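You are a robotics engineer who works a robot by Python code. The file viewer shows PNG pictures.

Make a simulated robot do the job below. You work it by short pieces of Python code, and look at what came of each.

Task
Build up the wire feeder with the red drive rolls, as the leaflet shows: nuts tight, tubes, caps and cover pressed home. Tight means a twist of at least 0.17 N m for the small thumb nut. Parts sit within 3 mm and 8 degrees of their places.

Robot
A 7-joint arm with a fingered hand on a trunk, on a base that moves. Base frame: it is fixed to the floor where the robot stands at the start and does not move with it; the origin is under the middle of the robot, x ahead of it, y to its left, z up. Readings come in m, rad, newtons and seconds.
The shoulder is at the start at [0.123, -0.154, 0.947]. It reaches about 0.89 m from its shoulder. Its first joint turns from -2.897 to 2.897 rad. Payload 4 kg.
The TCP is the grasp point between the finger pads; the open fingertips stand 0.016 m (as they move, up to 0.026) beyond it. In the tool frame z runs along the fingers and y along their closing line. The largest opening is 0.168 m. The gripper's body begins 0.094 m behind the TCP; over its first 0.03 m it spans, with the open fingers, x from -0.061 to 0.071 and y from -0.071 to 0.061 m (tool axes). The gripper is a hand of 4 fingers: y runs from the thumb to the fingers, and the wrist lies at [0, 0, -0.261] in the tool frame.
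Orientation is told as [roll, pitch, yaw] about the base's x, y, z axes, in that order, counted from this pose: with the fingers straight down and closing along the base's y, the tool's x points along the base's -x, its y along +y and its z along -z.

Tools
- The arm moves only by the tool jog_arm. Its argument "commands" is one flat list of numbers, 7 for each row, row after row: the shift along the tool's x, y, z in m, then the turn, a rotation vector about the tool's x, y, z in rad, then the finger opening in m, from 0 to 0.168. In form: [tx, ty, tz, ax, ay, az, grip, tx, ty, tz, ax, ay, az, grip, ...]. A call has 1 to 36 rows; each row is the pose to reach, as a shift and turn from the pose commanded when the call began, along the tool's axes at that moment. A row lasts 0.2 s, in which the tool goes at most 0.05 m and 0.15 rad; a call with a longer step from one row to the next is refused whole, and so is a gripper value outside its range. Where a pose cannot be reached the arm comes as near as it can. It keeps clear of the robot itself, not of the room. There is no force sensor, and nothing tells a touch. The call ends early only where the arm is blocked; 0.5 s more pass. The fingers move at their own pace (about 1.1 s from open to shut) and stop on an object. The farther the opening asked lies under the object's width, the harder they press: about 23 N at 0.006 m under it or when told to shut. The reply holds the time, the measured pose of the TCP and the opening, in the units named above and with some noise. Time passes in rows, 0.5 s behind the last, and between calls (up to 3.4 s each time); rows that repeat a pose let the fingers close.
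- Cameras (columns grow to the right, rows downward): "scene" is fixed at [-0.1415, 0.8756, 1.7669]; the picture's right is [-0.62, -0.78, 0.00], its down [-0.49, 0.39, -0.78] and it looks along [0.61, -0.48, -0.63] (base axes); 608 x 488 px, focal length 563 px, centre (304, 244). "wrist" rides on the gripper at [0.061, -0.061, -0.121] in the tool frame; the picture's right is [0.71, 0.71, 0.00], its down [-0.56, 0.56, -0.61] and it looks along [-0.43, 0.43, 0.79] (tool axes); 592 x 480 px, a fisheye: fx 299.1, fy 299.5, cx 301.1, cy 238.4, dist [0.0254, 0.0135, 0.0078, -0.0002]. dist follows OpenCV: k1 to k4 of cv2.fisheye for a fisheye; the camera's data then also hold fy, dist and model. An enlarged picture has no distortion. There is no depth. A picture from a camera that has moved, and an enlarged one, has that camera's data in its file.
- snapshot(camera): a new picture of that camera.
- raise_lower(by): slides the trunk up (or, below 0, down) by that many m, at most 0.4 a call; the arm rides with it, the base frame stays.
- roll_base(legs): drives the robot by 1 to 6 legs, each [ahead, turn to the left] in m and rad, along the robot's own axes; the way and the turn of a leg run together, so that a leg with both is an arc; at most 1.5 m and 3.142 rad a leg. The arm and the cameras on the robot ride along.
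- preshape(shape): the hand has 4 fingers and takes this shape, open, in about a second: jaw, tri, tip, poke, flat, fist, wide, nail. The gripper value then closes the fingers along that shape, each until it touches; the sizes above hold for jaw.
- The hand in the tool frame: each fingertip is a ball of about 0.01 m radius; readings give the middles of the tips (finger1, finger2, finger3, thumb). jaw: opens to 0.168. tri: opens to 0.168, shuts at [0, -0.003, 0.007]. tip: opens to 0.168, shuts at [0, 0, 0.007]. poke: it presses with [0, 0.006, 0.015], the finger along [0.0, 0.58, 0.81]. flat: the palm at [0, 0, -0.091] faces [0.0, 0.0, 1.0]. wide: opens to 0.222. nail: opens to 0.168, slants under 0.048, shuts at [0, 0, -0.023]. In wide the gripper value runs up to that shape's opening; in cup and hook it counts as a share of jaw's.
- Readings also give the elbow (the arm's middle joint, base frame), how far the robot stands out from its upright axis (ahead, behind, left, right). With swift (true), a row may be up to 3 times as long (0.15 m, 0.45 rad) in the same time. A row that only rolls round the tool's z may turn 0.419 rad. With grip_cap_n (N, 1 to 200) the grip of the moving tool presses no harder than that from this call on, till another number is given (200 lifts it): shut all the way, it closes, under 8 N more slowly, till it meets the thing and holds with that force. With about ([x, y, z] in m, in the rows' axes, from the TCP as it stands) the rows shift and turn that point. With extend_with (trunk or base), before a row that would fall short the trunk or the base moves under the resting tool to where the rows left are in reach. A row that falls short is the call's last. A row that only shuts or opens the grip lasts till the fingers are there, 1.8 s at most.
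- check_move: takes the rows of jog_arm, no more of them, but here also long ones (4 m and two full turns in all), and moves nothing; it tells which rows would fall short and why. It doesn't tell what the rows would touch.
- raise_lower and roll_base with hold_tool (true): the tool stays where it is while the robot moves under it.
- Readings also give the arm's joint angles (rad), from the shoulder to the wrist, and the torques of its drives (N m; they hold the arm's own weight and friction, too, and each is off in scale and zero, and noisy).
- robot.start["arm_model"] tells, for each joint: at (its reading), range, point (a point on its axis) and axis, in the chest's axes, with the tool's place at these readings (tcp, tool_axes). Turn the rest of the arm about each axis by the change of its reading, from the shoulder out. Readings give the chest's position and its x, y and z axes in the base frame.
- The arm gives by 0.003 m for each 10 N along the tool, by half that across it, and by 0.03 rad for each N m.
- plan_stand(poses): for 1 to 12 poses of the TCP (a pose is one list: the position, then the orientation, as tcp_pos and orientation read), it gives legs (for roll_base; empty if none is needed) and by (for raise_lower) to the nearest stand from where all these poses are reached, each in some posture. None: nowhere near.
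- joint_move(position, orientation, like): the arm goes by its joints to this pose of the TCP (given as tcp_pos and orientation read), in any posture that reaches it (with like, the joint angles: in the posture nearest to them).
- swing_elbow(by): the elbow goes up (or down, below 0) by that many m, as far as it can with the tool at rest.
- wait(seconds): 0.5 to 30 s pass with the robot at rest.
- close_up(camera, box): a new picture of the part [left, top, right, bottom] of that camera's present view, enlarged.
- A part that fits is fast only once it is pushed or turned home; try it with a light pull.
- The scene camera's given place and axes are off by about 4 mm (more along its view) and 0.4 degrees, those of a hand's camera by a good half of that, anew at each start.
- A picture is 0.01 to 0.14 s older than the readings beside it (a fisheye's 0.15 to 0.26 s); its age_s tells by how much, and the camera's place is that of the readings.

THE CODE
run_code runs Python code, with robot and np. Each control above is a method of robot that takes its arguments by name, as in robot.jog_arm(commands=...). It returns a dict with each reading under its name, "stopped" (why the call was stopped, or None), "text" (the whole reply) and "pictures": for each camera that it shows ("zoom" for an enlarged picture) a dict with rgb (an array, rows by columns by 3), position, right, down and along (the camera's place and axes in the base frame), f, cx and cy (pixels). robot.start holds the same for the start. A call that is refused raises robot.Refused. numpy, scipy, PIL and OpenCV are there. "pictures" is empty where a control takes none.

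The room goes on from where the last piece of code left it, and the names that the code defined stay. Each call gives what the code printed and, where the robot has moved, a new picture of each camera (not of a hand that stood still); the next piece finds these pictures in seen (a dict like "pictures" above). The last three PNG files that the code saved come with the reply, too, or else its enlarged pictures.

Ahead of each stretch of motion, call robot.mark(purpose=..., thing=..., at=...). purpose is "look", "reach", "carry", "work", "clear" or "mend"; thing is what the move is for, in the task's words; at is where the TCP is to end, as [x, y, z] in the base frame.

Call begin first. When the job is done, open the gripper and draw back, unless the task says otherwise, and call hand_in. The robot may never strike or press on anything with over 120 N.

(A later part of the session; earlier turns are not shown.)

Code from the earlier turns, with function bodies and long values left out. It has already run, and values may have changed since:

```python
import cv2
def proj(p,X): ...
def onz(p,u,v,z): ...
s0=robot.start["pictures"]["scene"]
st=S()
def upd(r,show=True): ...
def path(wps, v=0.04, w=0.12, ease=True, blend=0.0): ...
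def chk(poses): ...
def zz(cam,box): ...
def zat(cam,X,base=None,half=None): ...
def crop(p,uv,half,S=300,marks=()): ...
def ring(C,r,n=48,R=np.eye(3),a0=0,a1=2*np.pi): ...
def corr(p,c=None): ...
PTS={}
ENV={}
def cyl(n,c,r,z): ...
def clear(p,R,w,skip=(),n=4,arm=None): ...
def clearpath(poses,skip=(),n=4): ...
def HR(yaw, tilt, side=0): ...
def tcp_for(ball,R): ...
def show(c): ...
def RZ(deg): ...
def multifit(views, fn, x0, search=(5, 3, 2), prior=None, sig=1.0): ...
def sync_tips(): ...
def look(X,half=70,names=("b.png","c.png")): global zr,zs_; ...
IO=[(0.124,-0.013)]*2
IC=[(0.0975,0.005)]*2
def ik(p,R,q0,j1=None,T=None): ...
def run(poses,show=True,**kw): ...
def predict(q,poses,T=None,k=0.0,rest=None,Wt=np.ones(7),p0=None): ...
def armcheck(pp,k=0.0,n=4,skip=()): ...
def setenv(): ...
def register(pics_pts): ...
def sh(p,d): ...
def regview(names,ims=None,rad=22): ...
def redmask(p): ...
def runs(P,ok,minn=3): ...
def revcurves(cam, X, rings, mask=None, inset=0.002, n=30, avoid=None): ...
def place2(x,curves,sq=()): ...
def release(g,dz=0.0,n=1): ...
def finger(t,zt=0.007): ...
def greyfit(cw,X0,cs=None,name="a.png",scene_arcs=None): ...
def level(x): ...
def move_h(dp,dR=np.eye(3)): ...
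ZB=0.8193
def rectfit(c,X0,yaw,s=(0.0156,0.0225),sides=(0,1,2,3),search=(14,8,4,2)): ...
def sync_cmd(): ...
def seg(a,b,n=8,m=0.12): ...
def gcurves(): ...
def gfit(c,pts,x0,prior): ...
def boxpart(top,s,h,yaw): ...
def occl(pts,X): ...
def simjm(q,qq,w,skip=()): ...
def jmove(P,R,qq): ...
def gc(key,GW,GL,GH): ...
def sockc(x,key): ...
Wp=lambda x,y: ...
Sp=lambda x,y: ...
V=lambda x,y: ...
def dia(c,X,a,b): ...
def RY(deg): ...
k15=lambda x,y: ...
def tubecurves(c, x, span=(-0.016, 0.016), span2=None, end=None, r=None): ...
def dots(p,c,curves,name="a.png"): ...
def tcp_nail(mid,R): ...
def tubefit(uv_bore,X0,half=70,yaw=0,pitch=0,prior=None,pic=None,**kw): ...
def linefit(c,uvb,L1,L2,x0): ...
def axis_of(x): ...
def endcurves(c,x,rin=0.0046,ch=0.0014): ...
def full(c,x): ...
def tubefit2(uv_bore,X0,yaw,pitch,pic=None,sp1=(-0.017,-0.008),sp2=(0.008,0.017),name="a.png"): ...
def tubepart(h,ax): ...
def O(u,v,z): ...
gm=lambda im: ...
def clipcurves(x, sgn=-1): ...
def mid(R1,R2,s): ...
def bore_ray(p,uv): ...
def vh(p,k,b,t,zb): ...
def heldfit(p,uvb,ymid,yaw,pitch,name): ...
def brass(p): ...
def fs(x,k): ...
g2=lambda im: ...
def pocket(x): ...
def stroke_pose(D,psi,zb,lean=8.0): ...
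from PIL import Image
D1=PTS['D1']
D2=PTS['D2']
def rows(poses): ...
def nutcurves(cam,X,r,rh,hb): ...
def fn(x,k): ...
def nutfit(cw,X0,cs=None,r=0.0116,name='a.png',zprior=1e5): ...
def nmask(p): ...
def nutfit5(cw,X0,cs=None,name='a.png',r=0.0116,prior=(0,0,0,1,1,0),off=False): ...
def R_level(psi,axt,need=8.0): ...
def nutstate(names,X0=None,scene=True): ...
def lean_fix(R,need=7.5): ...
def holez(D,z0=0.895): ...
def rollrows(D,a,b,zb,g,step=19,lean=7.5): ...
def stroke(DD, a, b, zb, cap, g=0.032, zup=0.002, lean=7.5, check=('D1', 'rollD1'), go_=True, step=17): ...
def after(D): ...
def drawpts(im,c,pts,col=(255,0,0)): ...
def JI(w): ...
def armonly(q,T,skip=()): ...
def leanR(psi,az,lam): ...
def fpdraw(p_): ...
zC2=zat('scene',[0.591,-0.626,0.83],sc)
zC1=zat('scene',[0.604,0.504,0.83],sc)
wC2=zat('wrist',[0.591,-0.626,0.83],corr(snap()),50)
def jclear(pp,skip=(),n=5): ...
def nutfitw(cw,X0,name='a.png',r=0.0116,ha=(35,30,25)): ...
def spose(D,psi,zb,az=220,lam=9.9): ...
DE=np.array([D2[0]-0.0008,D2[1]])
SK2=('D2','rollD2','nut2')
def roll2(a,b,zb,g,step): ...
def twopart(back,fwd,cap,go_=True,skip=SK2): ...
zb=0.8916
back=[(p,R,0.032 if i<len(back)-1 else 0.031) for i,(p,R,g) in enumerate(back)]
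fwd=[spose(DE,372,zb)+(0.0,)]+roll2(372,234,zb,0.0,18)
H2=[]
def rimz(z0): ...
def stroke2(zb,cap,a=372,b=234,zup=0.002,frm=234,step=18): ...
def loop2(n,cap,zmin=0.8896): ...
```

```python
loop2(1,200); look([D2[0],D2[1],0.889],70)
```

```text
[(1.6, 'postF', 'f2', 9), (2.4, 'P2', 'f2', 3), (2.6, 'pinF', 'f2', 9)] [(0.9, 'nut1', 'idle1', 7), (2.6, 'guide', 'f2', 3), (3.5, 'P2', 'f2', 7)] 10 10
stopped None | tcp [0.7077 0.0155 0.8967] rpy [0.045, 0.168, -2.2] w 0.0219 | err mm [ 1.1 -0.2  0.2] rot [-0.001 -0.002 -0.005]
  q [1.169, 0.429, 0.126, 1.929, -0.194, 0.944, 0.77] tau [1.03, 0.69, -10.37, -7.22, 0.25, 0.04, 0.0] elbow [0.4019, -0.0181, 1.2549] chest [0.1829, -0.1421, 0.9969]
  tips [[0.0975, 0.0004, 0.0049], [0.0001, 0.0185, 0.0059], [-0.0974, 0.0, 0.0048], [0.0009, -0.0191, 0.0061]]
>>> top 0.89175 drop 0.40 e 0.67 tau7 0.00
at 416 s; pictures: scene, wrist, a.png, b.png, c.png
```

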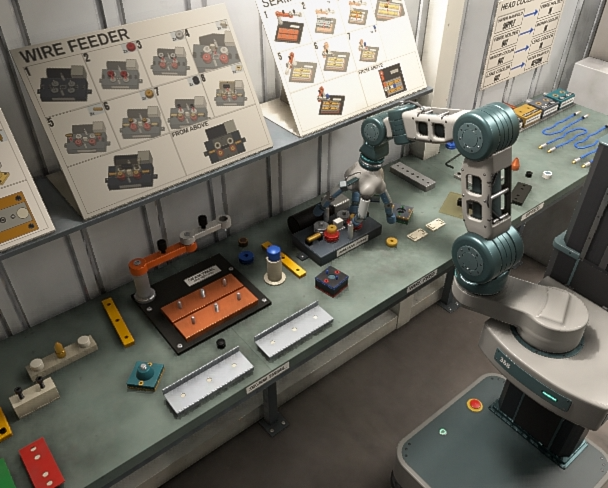

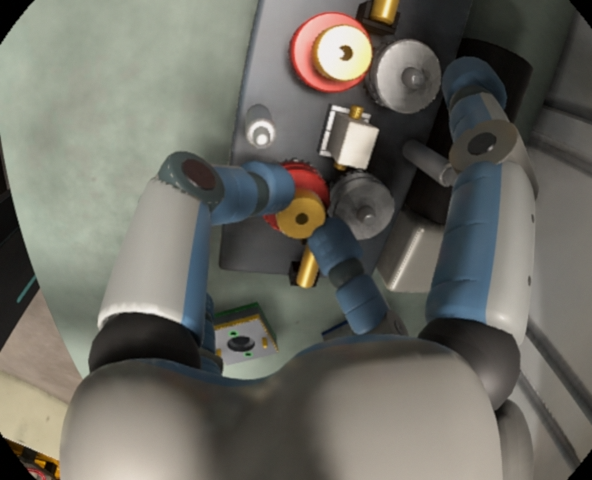

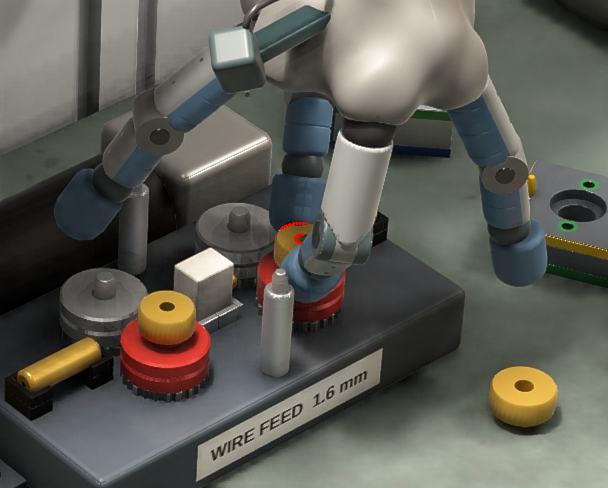

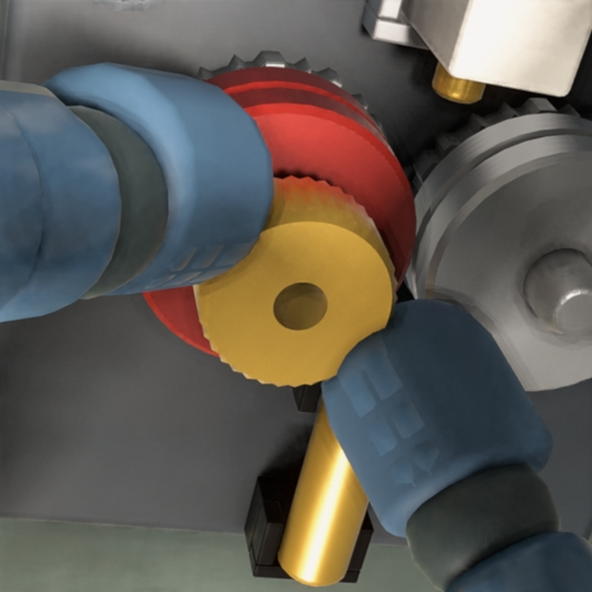

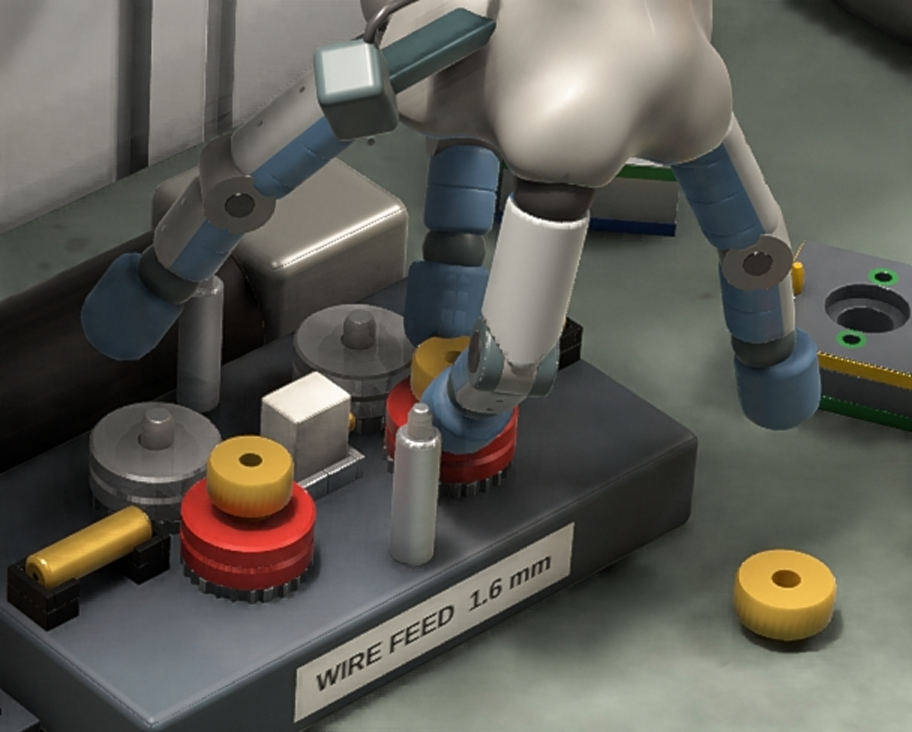

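```python
r=stroke2(0.8893,200,step=13); z,e=rimz(H2[-1]-0.0002); print('>>> top %.5f drop %.2f tau7 %.2f'%(z,(H2[-2]-z)*1e3,r['joint torques'][6]))
look([D2[0],D2[1],0.889],70)
```

```text
[(1.5, 'postF', 'f2', 9), (2.1, 'P2', 'f2', 3), (2.5, 'pinF', 'f2', 9)] [(0.7, 'nut1', 'idle1', 9), (2.3, 'guide', 'f2', 4), (3.3, 'P2', 'f2', 9)] 10 13
stopped None | tcp [0.7073 0.0151 0.8966] rpy [0.045, 0.167, -2.188] w 0.0219 | err mm [ 0.7 -0.6  0.4] rot [-0.002 -0.002  0.007]
  q [1.178, 0.421, 0.126, 1.93, -0.194, 0.946, 0.759] tau [1.41, 0.35, -10.39, -7.22, 0.4, 0.03, 0.21] elbow [0.4065, -0.0199, 1.2528] chest [0.1829, -0.1422, 0.997]
  tips [[0.097, 0.0004, 0.005], [0.0001, 0.0185, 0.0059], [-0.0974, 0.0, 0.0048], [0.0009, -0.0191, 0.0061]]
>>> top 0.89161 drop 0.14 tau7 0.21
at 423 s; pictures: scene, wrist, a.png, b.png, c.png
```

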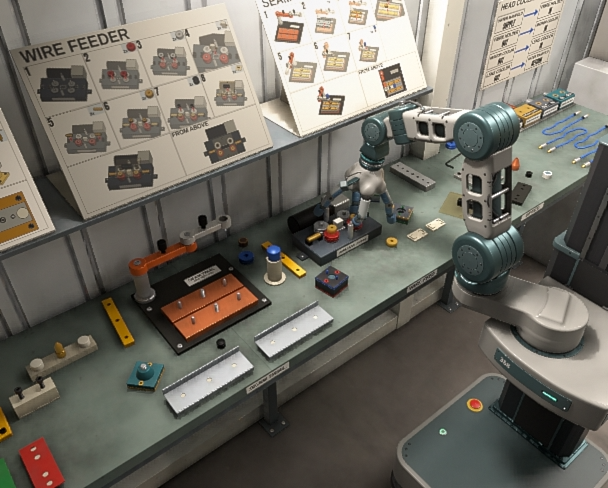

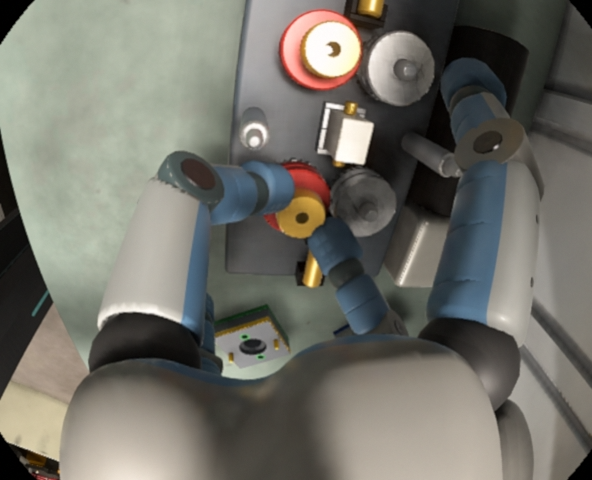

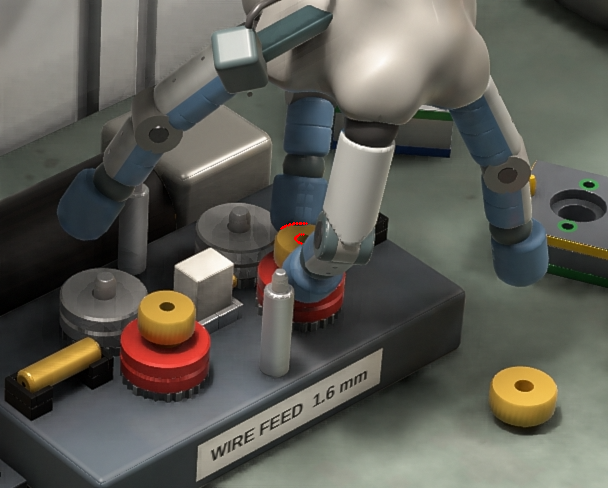

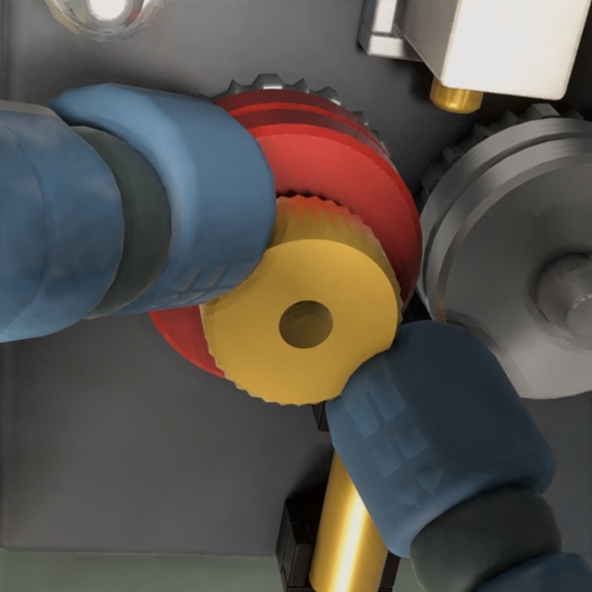

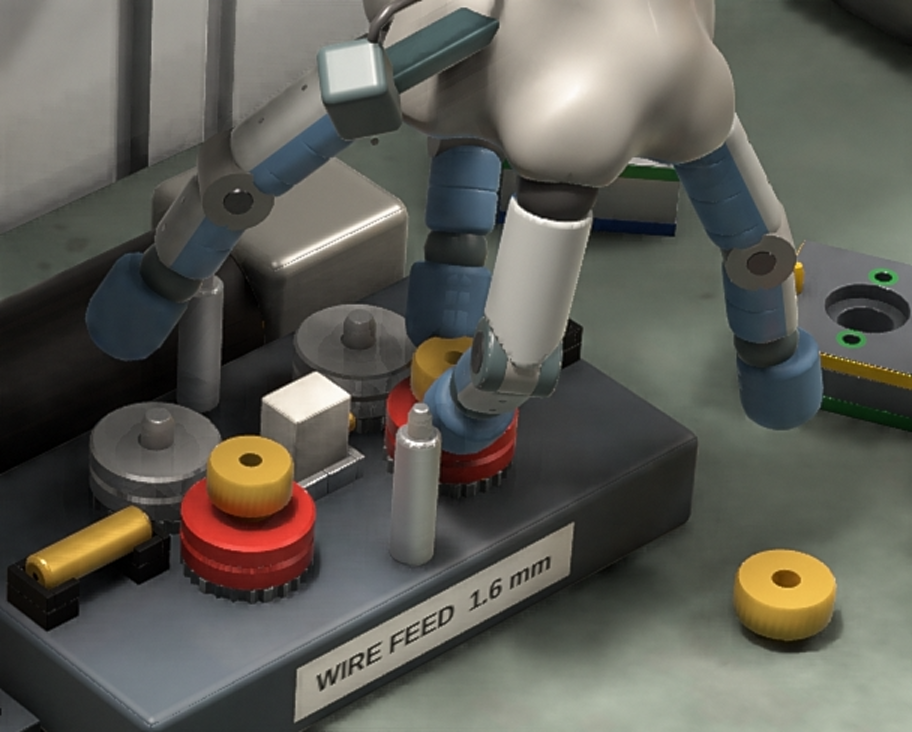

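```python
cyl('nut2',D2[:2],0.0122,(0.880,0.892))
sv=st.idle
for nm,D,sk in (('D2',D2,('D2','rollD2','nut2')),('D1',D1,('D1','rollD1','nut1'))):
  for az,lam in ((180,7.5),(195,7.8),(165,7.8)):
    o=[]
    for ps in range(250,292,4):
        R=leanR(ps,az,lam); P=tcp_for([D[0]-0.0006,D[1],0.8883],R)
        st.idle=JI(0.021); a=clear(P,R,0.021,skip=sk+('shelf','leaf0'),n=1)[0]
        st.idle=JI(0.029); b=clear(P,R,0.029,skip=sk+('shelf','leaf0'),n=1)[0]
        o.append('%d:%.0f/%.0f%s'%(ps,a[0],b[0],b[1][:3]))
    print(nm,az,' '.join(o))
st.idle=sv
```

```text
D2 180 250:-1/-2gui 254:-0/-2gui 258:0/-1gui 262:1/-0gui 266:2/0P2 270:2/0P2 274:3/0P2 278:3/0P2 282:2/1P2 286:-1/-1pin 290:-3/-4pin
D2 195 250:-0/-2gui 254:0/-1gui 258:1/-0gui 262:2/0P2 266:3/0P2 270:2/0P2 274:3/0P2 278:3/1P2 282:2/1P2 286:-0/-1pin 290:-2/-4pin
D2 165 250:-2/-3gui 254:-1/-3gui 258:-0/-2gui 262:0/-1gui 266:2/0P2 270:2/0P2 274:3/0P2 278:3/0P2 282:2/1P2 286:-1/-2pin 290:-4/-5pin
D1 180 250:-4/-5pin 254:-1/-2pin 258:1/1pin 262:3/1P1 266:3/0P1 270:3/0P1 274:2/0P1 278:1/0gui 282:0/-1gui 286:-0/-2gui 290:-1/-2gui
D1 195 250:-4/-5pin 254:-2/-2pin 258:1/1pin 262:3/1P1 266:3/0P1 270:3/0P1 274:2/1P1 278:1/-0gui 282:-0/-2gui 286:-1/-3gui 290:-2/-3gui
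D1 165 250:-3/-4pin 254:-1/-1pin 258:2/1pos 262:4/1P1 266:3/1P1 270:3/0P1 274:3/0P1 278:2/1P1 282:1/-0gui 286:0/-1gui 290:-0/-2gui
at 423 s; pictures: none, as the robot has not moved
```

```python
st.held=0; st.idle=IO
def jpose(D,psi,zb,az=188,lam=7.7):
    R=leanR(psi,az,lam); return tcp_for([D[0]-0.0008,D[1],zb],R),R
pu,Ru=jpose([D2[0]-0.008,D2[1]-0.002],268,0.93,200,10)
g_=st.g; st.g=0.031; pp=[(st.p+[0,0,0.0005],st.R,0.031)]+path([(st.p+[-0.001,0,0.016],RY(-0.6)@RZ(6)@st.R,0.033,0.014),(pu,Ru,0.04,0.02)],w=0.145,blend=0.7); st.g=g_
print(clearpath(pp,skip=SK2)); print('open',show(clear(pu,Ru,0.168)),'| jaw',end=' '); st.idle=JI(0.168); print(show(clear(pu,Ru,0.168)))
robot.mark(purpose="work",thing="small thumb nut",at=[float(x) for x in jpose(D2,262,0.889)[0]])
r=run(pp); r=robot.preshape(shape="jaw"); upd(r,False); st.g=0.168
def jawtight(D,sk,pre):
    down=pre+[jpose(D,280,z)+(0.030,) for z in (0.905,0.897,0.892,0.889)]
    turn=[jpose(D,280,0.889)+(0.0,)]+[jpose(D,ps,0.889)+(0.0,) for ps in (278,274,270,266,263,262)]
    st.held=0.021; jclear(down+turn,skip=sk); return down+turn
pre=[(st.p,st.R,0.034),jpose([D2[0]-0.004,D2[1]-0.001],274,0.924,195,9)+(0.032,),jpose([D2[0]-0.001,D2[1]],279,0.915,190,8.2)+(0.031,)]
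pp=jawtight(D2,SK2,pre); r=run(pp,grip_cap_n=200); sync_tips(); look([D2[0],D2[1],0.889],70); holez(D2,0.892)
```

```text
[(2.0, 'postF', 'thumb', 0), (4.9, 'pinF', 'thumb', 0), (5.9, 'shelf', 'wrist', 0), (7.0, 'rollP2', 'f2', 0)]
open shelf/j7 20.7 leaf0/wrist 24.2 leaf1/wrist 42.8 pinB/f2 47.6 | jaw shelf/j7 20.7 leaf0/wrist 24.2 nut1/idle1 33.8 leaf1/wrist 42.8
stopped None | tcp [0.6981 0.0135 0.9373] rpy [0.161, 0.064, -1.6] w 0.0408 | err mm [-0.3 -0.6  0.4] rot [-0.001  0.001  0.   ]
  q [1.203, 0.33, 0.014, 1.913, -0.105, 1.047, 0.169] tau [0.16, -0.25, -8.5, -7.47, -0.02, -0.36, -0.09] elbow [0.3766, -0.0199, 1.2597] chest [0.1827, -0.1424, 0.997]
  tips [[0.1236, 0.0003, -0.0122], [0.0, 0.0288, 0.0065], [-0.1249, 0.0001, -0.0127], [-0.0003, -0.029, 0.006]]
14 rows; end q [ 1.16  0.33  0.12  1.93 -0.01  0.96  0.23] [(1.4, 'P2', 'f2', 6), (1.9, 'guide', 'idle1', 13), (2.5, 'postF', 'idle1', 6), (3.4, 'pinF', 'idle1', 6), (6.0, 'shelf', 'wrist', 3)]
stopped None | tcp [0.7084 0.0162 0.9023] rpy [0.142, 0.031, -1.694] w 0.0274 | err mm [ 1.8 -0.2  6.4] rot [-0.008 -0.012  0.014]
  q [1.187, 0.286, 0.11, 1.918, 0.002, 0.969, 0.222] tau [0.45, -0.64, -3.27, -0.82, 0.04, 1.11, 0.36] elbow [0.4003, -0.0134, 1.2551] chest [0.1821, -0.1436, 0.9987]
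  tips [[0.0136, -0.0006, 0.0014], [0.0003, 0.0113, 0.0026], [-0.0135, 0.0006, 0.0017], [-0.0001, -0.0144, 0.0026]]
nut top z 0.89390 side px 5.98 e 0.42
at 433 s; pictures: scene, wrist, b.png, c.png
```

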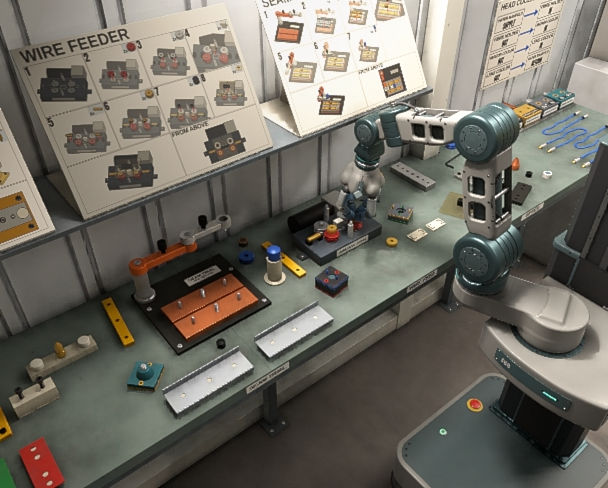

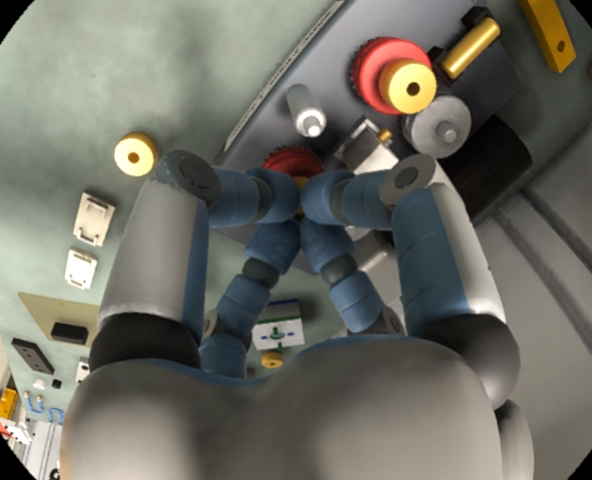

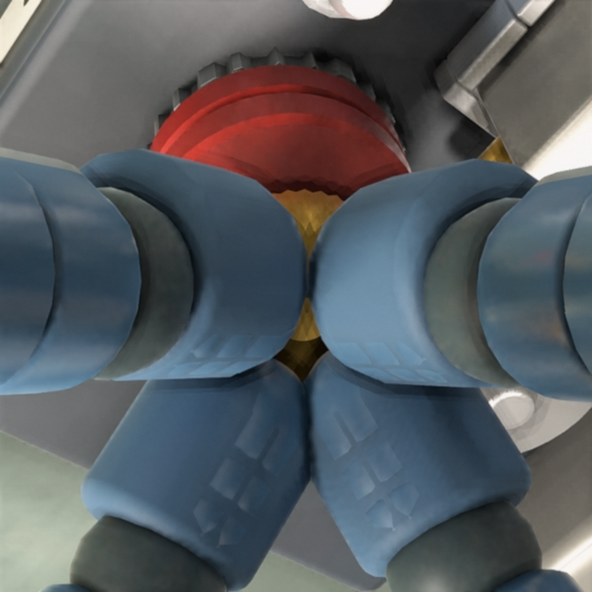

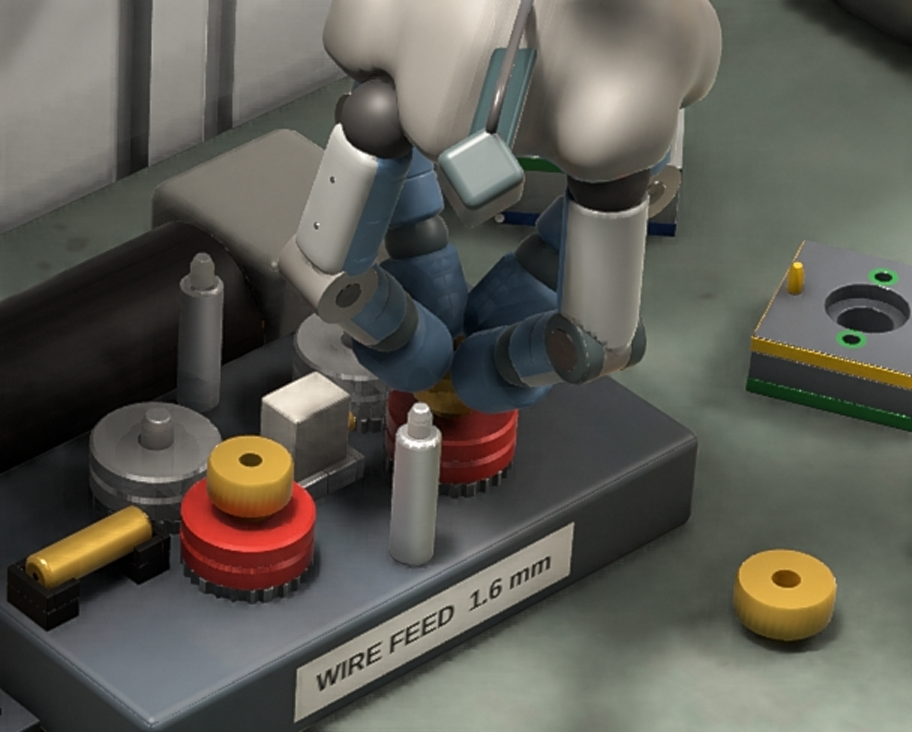

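```python
SK1=('D1','rollD1','nut1')
g_=st.g; st.g=0.031
pre=[(st.p+[0,0,0.004],st.R,0.031)]+path([jpose([D2[0]-0.002,D2[1]+0.003],264,0.912,188,8.2)+(0.031,0.014),jpose([D2[0]-0.003,D2[1]+0.022],268,0.932,188,8.6)+(0.031,0.02),jpose([D1[0]-0.003,D1[1]-0.02],274,0.932,188,8.6)+(0.031,0.028),jpose([D1[0]-0.001,D1[1]],277,0.914,188,8.1)+(0.030,0.02)],blend=0.5,ease=False); st.g=g_
pp=pre+[jpose(D1,277,z)+(0.030,) for z in (0.905,0.897,0.892,0.8886)]+[jpose(D1,277,0.8886)+(0.0,)]+[jpose(D1,ps,0.8886)+(0.0,) for ps in (275,271,267,263,260,259)]
st.held=0.021; jclear(pp,skip=SK1+SK2,n=7)
robot.mark(purpose="work",thing="small thumb nut",at=[float(x) for x in pp[-1][0]])
r=run(pp); sync_tips(); look([D1[0],D1[1],0.889],70); holez(D2,0.892)
```

```text
18 rows; end q [1.06 0.24 0.19 1.84 0.03 0.97 0.44] [(0.6, 'guide', 'idle3', 10), (1.0, 'P1', 'f2', 10), (1.8, 'pinF', 'idle3', 17), (3.4, 'postF', 'idle3', 17), (4.1, 'P2', 'f2', 0), (6.0, 'shelf', 'wrist', 0), (6.7, 'rollP1', 'f2', 12)]
stopped None | tcp [0.7051 0.0972 0.8961] rpy [0.131, 0.041, -1.746] w 0.0214 | err mm [-1.   0.9  0.6] rot [-0.003 -0.003  0.014]
  q [1.045, 0.258, 0.188, 1.843, 0.037, 0.976, 0.414] tau [1.83, 0.98, -11.13, -7.04, 0.78, 0.16, 0.4] elbow [0.4088, 0.0235, 1.2479] chest [0.1817, -0.1414, 0.998]
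  tips [[0.0179, 0.0004, 0.0052], [0.0001, 0.0201, 0.0072], [-0.0192, -0.0002, 0.0057], [0.0004, -0.0165, 0.0048]]
nut top z 0.89188 side px 0.19 e 0.24
at 437 s; pictures: scene, wrist, b.png, c.png
```

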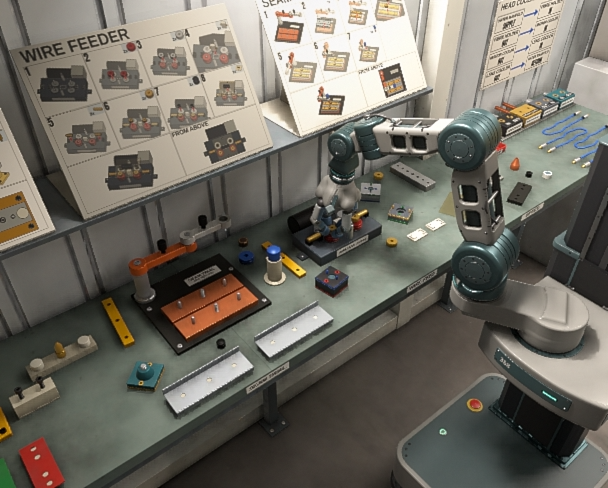

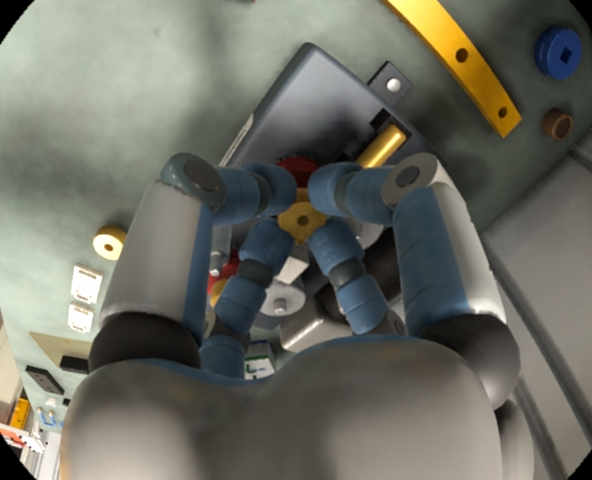

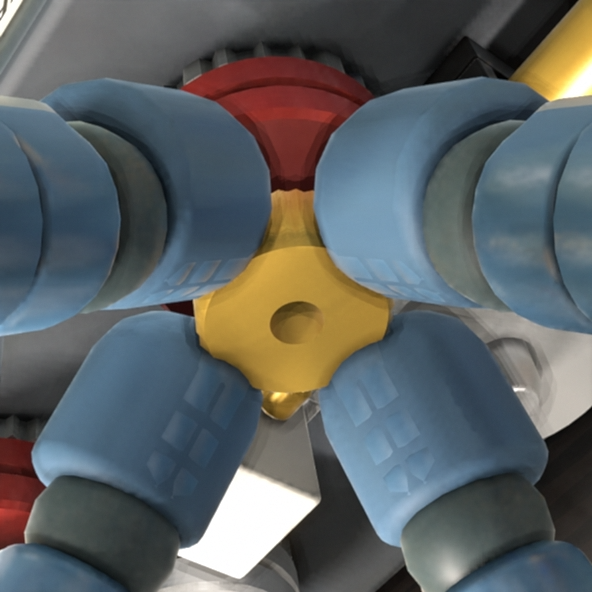

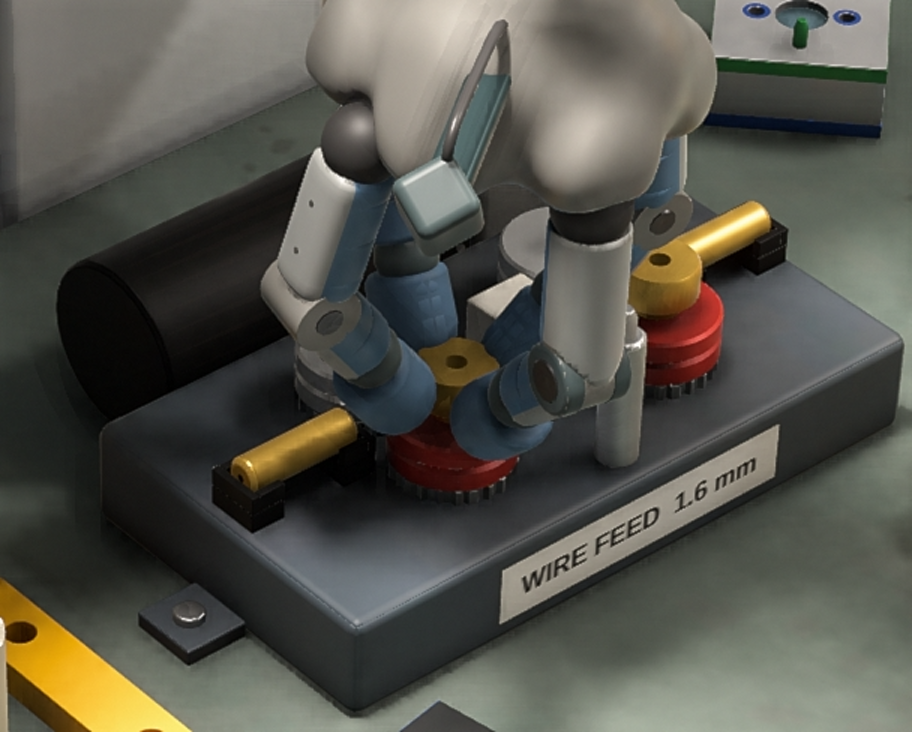

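```python
def capcurves(cam,X,r,h,rt=None):
    return revcurves(cam,X,[(r,-0.001,"far",85),(r,-h,"near",85)])
def capfit(c,X0,free=True):
    az=np.arctan2(*(c['position']-X0)[[1,0]]); t=np.array([-np.sin(az),np.cos(az),0])
    def fn(x,k):
        X=np.array([x[0],x[1],ZB+x[3]]); r=x[2]
        return [q+X for q in revcurves(c,X0,[(r,0,"far",70),(r,-x[3]+0.0005,"near",75)])]+[np.linspace(X+s*t*r-[0,0,0.002],X+s*t*r-[0,0,x[3]-0.002],8) for s in (1,-1)]
    x,e=multifit([(c,0,1)],fn,[X0[0],X0[1],0.0105,0.016],search=(8,5,3,2),sig=1.0)
    return x,e,crop(c,proj(c,X0)[0],50,500,[(proj(c,q),(0,255,0)) for q in fn(x,0)])
o=[]
for c_,X0 in ((corr(zC1),onz(corr(zC1),310,237,0.8355)),(corr(zC2),onz(corr(zC2),298,237,0.8355))):
    x,e,im=capfit(c_,X0); print(np.round(x,4),e); o.append(im)
o.append(cv2.resize(gm(wC2['rgb'])[190:400,210:420],(500,500),interpolation=cv2.INTER_CUBIC) if callable(gm) else o[0])
Image.fromarray(np.hstack(o)).save('a.png')
for k in ['ang1','ang1f','ang2','ang2f','seam','copper','studs','bplate','lens','nozzle','optbase','rtray','bench']: print(k,ENV[k])
```

```text
[0.6018 0.5032 0.0098 0.0171] 0.10905253457993737
[ 0.5958 -0.6282  0.0097  0.0145] 0.07945060634068057
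ang1 ('box', array([0.544 , 0.3495, 0.822 ]), array([0.029 , 0.0915, 0.0015]), 0)
ang1f ('box', array([0.572 , 0.3495, 0.828 ]), array([0.002 , 0.0915, 0.0075]), 0)
ang2 ('box', array([0.544, 0.573, 0.822]), array([0.029 , 0.092 , 0.0015]), 0)
ang2f ('box', array([0.572, 0.573, 0.828]), array([0.002 , 0.092 , 0.0075]), 0)
seam ('box', array([0.758 , 0.466 , 0.8245]), array([0.117, 0.126, 0.004]), 0)
copper ('box', array([0.72  , 0.465 , 0.8305]), array([0.06, 0.1 , 0.01]), 0)
studs ('box', array([0.72  , 0.4625, 0.8415]), array([0.04  , 0.0675, 0.021 ]), 0)
bplate ('box', array([ 0.55  , -0.515 ,  0.8265]), array([0.0225, 0.0625, 0.006 ]), np.float64(0.3141592653589793))
lens ('cyl', array([ 0.553 , -0.677 ,  0.8285]), array([0.015, 0.008]), 0)
nozzle ('cyl', array([ 0.652 , -0.635 ,  0.8405]), array([0.015, 0.02 ]), 0)
optbase ('box', array([ 0.687 , -0.4975,  0.8265]), array([0.055 , 0.0575, 0.006 ]), 0)
rtray ('box', array([ 0.78 , -0.656,  0.833]), array([0.045 , 0.064 , 0.0125]), 0)
bench ('box', array([0.7085, 0.    , 0.8018]), array([0.2215, 1.5   , 0.0175]), 0)
at 437 s; pictures: a.png
```

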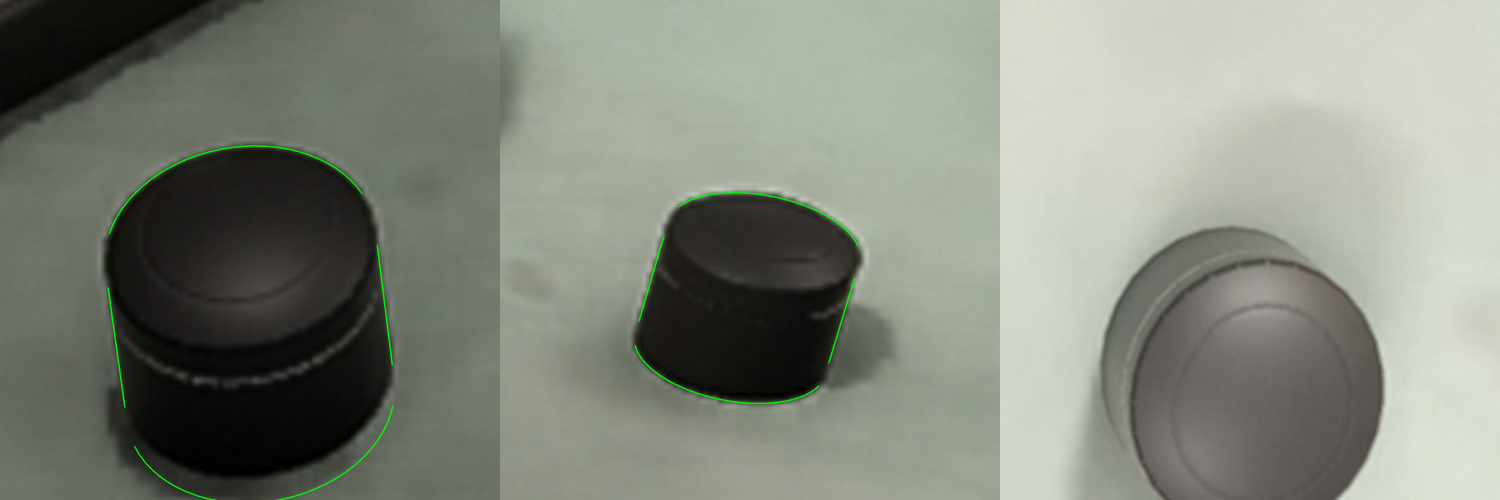

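```python
c_=corr(zC1); C1=onz(c_,310,238,0.834); print(C1); C2=np.array([0.5962,-0.6295,0.834])
cyl('cap1',C1[:2],0.010,(ZB,0.834)); cyl('cap2',C2[:2],0.010,(ZB,0.834))
sv=st.idle; I1=[(0.119,-0.009)]*2; st.part=None
for nm,C,q0 in (('cap1',C1,[0.6,0.2,0.6,1.0,0.3,1.1,1.0]),('cap2',C2,[2.1,0.3,0.6,1.0,-0.5,1.1,1.0])):
  print(nm)
  for psi in range(90,300,10):
    R=HR(psi,-8.5); p=tcp_for([C[0],C[1],0.8325],R)
    st.idle=IO; a=clear(p,R,0.030,skip=(nm,'bench'),n=1); st.idle=I1; b=clear(p,R,0.019,skip=(nm,'bench'),n=1)
    q,e=ik(p,R,np.array(q0)); print('  ',psi,show(a),'|',show(b),np.round(q,2),round(e,3))
for nm in ('P1','P2'):
  for psi in (150,160,170,180,190,200,210):
    R=leanR(psi,180,16); p=tcp_for([PTS[nm][0],PTS[nm][1],0.886],R)
    st.idle=IC; a=clear(p,R,0.018,skip=(nm,),n=3); st.idle=IO; b=clear(p,R,0.028,skip=(nm,),n=2); print(nm,psi,show(a),'|',show(b))
st.idle=sv
```

```text
[0.6027 0.5021 0.834 ]
cap1
   90 ang2f/f2 -13.0 | ang2f/f2 -8.2 [ 0.5  -0.    1.29  0.19  1.12  1.47  3.  ] 0.302
   100 ang2f/f2 -12.6 | ang2f/f2 -8.1 [0.5  0.   1.24 0.29 0.97 1.45 3.  ] 0.247
   110 ang2f/f2 -11.3 | ang2f/f2 -7.8 [ 0.51 -0.    1.19  0.38  0.81  1.43  3.  ] 0.199
   120 ang2f/f2 -9.2 | ang2f/f2 -6.8 [ 0.54 -0.01  1.14  0.48  0.64  1.41  3.  ] 0.161
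   130 ang2f/f2 -7.4 | studs/idle1 -5.6 [ 0.57 -0.03  1.09  0.57  0.52  1.38  2.96] 0.136
   140 ang2f/f2 -3.8 | studs/idle1 -6.9 [ 0.56 -0.03  1.09  0.58  0.56  1.37  2.76] 0.116
   150 studs/idle1 -2.2 | studs/idle1 -6.9 [ 0.55 -0.03  1.09  0.58  0.58  1.35  2.57] 0.093
   160 studs/idle1 -2.2 | studs/idle1 -6.9 [ 0.55 -0.03  1.09  0.59  0.59  1.35  2.39] 0.068
   170 studs/idle1 -2.2 | studs/idle1 -6.9 [ 0.55 -0.03  1.09  0.59  0.59  1.34  2.21] 0.043
   180 studs/idle1 -2.2 | studs/idle1 -6.9 [ 0.55 -0.03  1.09  0.58  0.59  1.35  2.05] 0.018
   190 studs/idle1 -2.2 | studs/idle1 -6.9 [0.44 0.13 1.06 0.64 0.46 1.32 1.95] 0.0
   200 ang2f/thumb 4.3 | studs/idle1 1.1 [0.44 0.16 0.98 0.78 0.28 1.25 1.92] 0.0
   210 ang2f/thumb -0.6 | ang2f/thumb 1.8 [0.46 0.16 0.94 0.84 0.18 1.21 1.83] 0.0
   220 ang2f/thumb -4.7 | ang1/idle3 -1.9 [0.49 0.15 0.92 0.89 0.09 1.19 1.72] 0.0
   230 ang2f/thumb -7.4 | ang2f/thumb -4.7 [0.51 0.14 0.91 0.91 0.02 1.18 1.6 ] 0.0
   240 ang2f/thumb -9.2 | ang2f/thumb -6.8 [ 0.54  0.13  0.91  0.91 -0.06  1.18  1.48] 0.0
   250 ang2f/thumb -11.3 | ang2f/thumb -7.8 [ 0.57  0.12  0.92  0.89 -0.13  1.19  1.36] 0.0
   260 ang2f/thumb -12.6 | ang2f/thumb -8.1 [ 0.6   0.1   0.94  0.86 -0.21  1.21  1.25] 0.0
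   270 ang2f/thumb -13.0 | ang2f/thumb -8.2 [ 0.63  0.09  0.97  0.79 -0.31  1.25  1.16] 0.0
   280 ang2f/thumb -12.5 | ang2f/thumb -8.0 [ 0.68  0.05  1.05  0.65 -0.49  1.32  1.15] 0.0
   290 ang2f/thumb -11.1 | seam/idle3 -8.1 [ 0.71  0.03  1.09  0.58 -0.59  1.35  1.07] 0.022
cap2
   90 nozzle/thumb -10.9 | nozzle/thumb -7.1 [2.1  0.45 0.85 1.01 0.2  1.15 1.98] 0.0
   100 bplate/idle3 -6.5 | bplate/idle3 -8.6 [2.1  0.46 0.83 1.05 0.13 1.12 1.85] 0.0
   110 bplate/idle3 -8.8 | bplate/idle3 -12.1 [2.12 0.46 0.81 1.08 0.07 1.1  1.72] 0.0
   120 bplate/idle3 -8.8 | bplate/idle3 -12.1 [2.13 0.47 0.8  1.1  0.   1.1  1.58] 0.0
   130 bplate/idle3 4.5 | bplate/idle3 1.8 [ 2.13  0.5   0.8   1.09 -0.06  1.1   1.44] 0.0
   140 lens/f2 3.7 | lens/f2 8.8 [ 2.13  0.52  0.81  1.07 -0.13  1.11  1.31] 0.0
   150 lens/f2 4.8 | lens/f2 9.6 [ 2.13  0.54  0.83  1.04 -0.19  1.14  1.17] 0.0
   160 lens/f2 7.7 | lens/f2 11.7 [ 2.13  0.56  0.86  0.99 -0.27  1.17  1.05] 0.0
   170 lens/f2 12.0 | lens/f2 15.0 [ 2.13  0.59  0.9   0.92 -0.36  1.21  0.94] 0.0
   180 bplate/thumb 17.0 | lens/f2 19.0 [ 2.13  0.61  0.96  0.81 -0.49  1.28  0.88] 0.0
   190 bplate/thumb 16.0 | bplate/thumb 21.0 [ 2.13  0.63  1.05  0.66 -0.68  1.34  0.87] 0.013
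   200 bplate/thumb 15.9 | bplate/thumb 20.9 [ 2.13  0.63  1.05  0.66 -0.67  1.35  0.7 ] 0.038
   210 bplate/thumb 16.7 | nozzle/f2 19.2 [ 2.13  0.63  1.05  0.66 -0.65  1.36  0.51] 0.062
   220 nozzle/f2 13.4 | nozzle/f2 14.5 [ 2.13  0.62  1.05  0.65 -0.62  1.37  0.32] 0.083
   230 opt/idle1 4.9 | opt/idle1 7.4 [ 2.13  0.6   1.06  0.64 -0.58  1.39  0.12] 0.102
   240 opt/idle1 -6.4 | opt/idle1 -4.0 [ 2.13  0.58  1.06  0.62 -0.52  1.42 -0.1 ] 0.117
   250 nozzle/f2 -5.3 | nozzle/f2 -3.5 [ 2.13  0.56  1.08  0.59 -0.43  1.46 -0.34] 0.128
   260 nozzle/f2 -11.6 | nozzle/f2 -7.6 [ 2.13  0.46  1.32  0.12  0.31  1.73 -1.15] 0.106
   270 nozzle/f2 -12.8 | nozzle/f2 -9.5 [ 2.13  0.46  1.3   0.17  0.24  1.71 -1.25] 0.11
   280 nozzle/f2 -10.9 | nozzle/f2 -7.4 [ 2.13  0.46  1.27  0.22  0.16  1.69 -1.35] 0.111
   290 nozzle/f2 -4.2 | nozzle/f2 -4.0 [ 2.13  0.47  1.26  0.25  0.08  1.68 -1.46] 0.112
P1 150 guide/f2 -3.9 rollP1/f2 -1.8 block/idle3 0.8 | guide/f2 -7.6 rollP1/f2 -1.2
P1 160 guide/f2 -3.8 rollP1/f2 -0.8 block/idle3 2.0 | guide/f2 -7.9 rollP1/f2 -0.2
P1 170 guide/f2 -1.6 rollP1/f2 0.2 block/idle3 4.5 | guide/f2 -4.3 rollP1/f2 0.9
P1 180 rollP1/f2 1.3 guide/f2 1.7 shelf/wrist 5.1 | guide/f2 0.5 rollP1/f2 2.0
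P1 190 rollP1/thumb 0.3 block/idle3 4.5 shelf/wrist 5.1 | rollP1/thumb 1.0 tubeL/thumb 4.9
P1 200 rollP1/thumb -0.8 block/idle3 2.0 tubeL/thumb 2.6 | rollP1/thumb -0.1 tubeL/thumb 1.6
P1 210 postF/idle3 -1.7 rollP1/thumb -1.7 tubeL/thumb 0.6 | rollP1/thumb -1.1 tubeL/thumb -0.5
P2 150 postF/idle3 -2.0 rollP2/f2 -1.4 tubeR/f2 0.6 | postB/thumb -0.9 rollP2/f2 -0.8
P2 160 rollP2/f2 -0.5 block/idle3 1.7 tubeR/f2 2.4 | rollP2/f2 0.2 tubeR/f2 1.5
P2 170 rollP2/f2 0.6 block/idle3 4.1 shelf/wrist 4.7 | rollP2/f2 1.2 tubeR/f2 4.6
P2 180 rollP2/f2 1.6 guide/thumb 1.9 shelf/wrist 4.7 | guide/thumb 0.9 rollP2/f2 2.3
P2 190 guide/thumb -1.5 rollP2/thumb 0.7 block/idle3 4.1 | guide/thumb -3.9 rollP2/thumb 1.4
P2 200 guide/thumb -3.8 rollP2/thumb -0.3 block/idle3 1.7 | guide/thumb -7.9 rollP2/thumb 0.4
P2 210 guide/thumb -4.1 rollP2/thumb -1.3 block/idle3 0.7 | guide/thumb -7.9 rollP2/thumb -0.6
at 437 s; pictures: none, as the robot has not moved
```

```python
zq=zz('scene',[155,265,260,350]); c_=corr(zq); Image.fromarray(cv2.resize(zq['rgb'],None,fx=2,fy=2,interpolation=cv2.INTER_CUBIC)).save('a.png')
c1=corr(zC1)
for nm,(b,t) in {'pin':((755-608,127),(751-608,90)),'stud':((893-608,56),(889-608,14))}.items():
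    B=onz(c1,*b,0.8405); zs=np.linspace(0.84,0.88,401); U=proj(c1,np.c_[np.full(401,B[0]),np.full(401,B[1]),zs]); print(nm,B,zs[np.argmin(np.linalg.norm(U-t,axis=1))])
B=onz(c1,1026-608,292,ZB+0.002); zs=np.linspace(0.82,0.86,401); U=proj(c1,np.c_[np.full(401,B[0]),np.full(401,B[1]),zs]); print('flange',B,zs[np.argmin(np.linalg.norm(U-[1024-608,262],axis=1))])
```

```text
pin [0.6817 0.5234 0.8405] 0.8602
stud [0.6812 0.4634 0.8405] 0.863
flange [0.5666 0.48   0.8213] 0.8377
at 437 s; pictures: a.png
```

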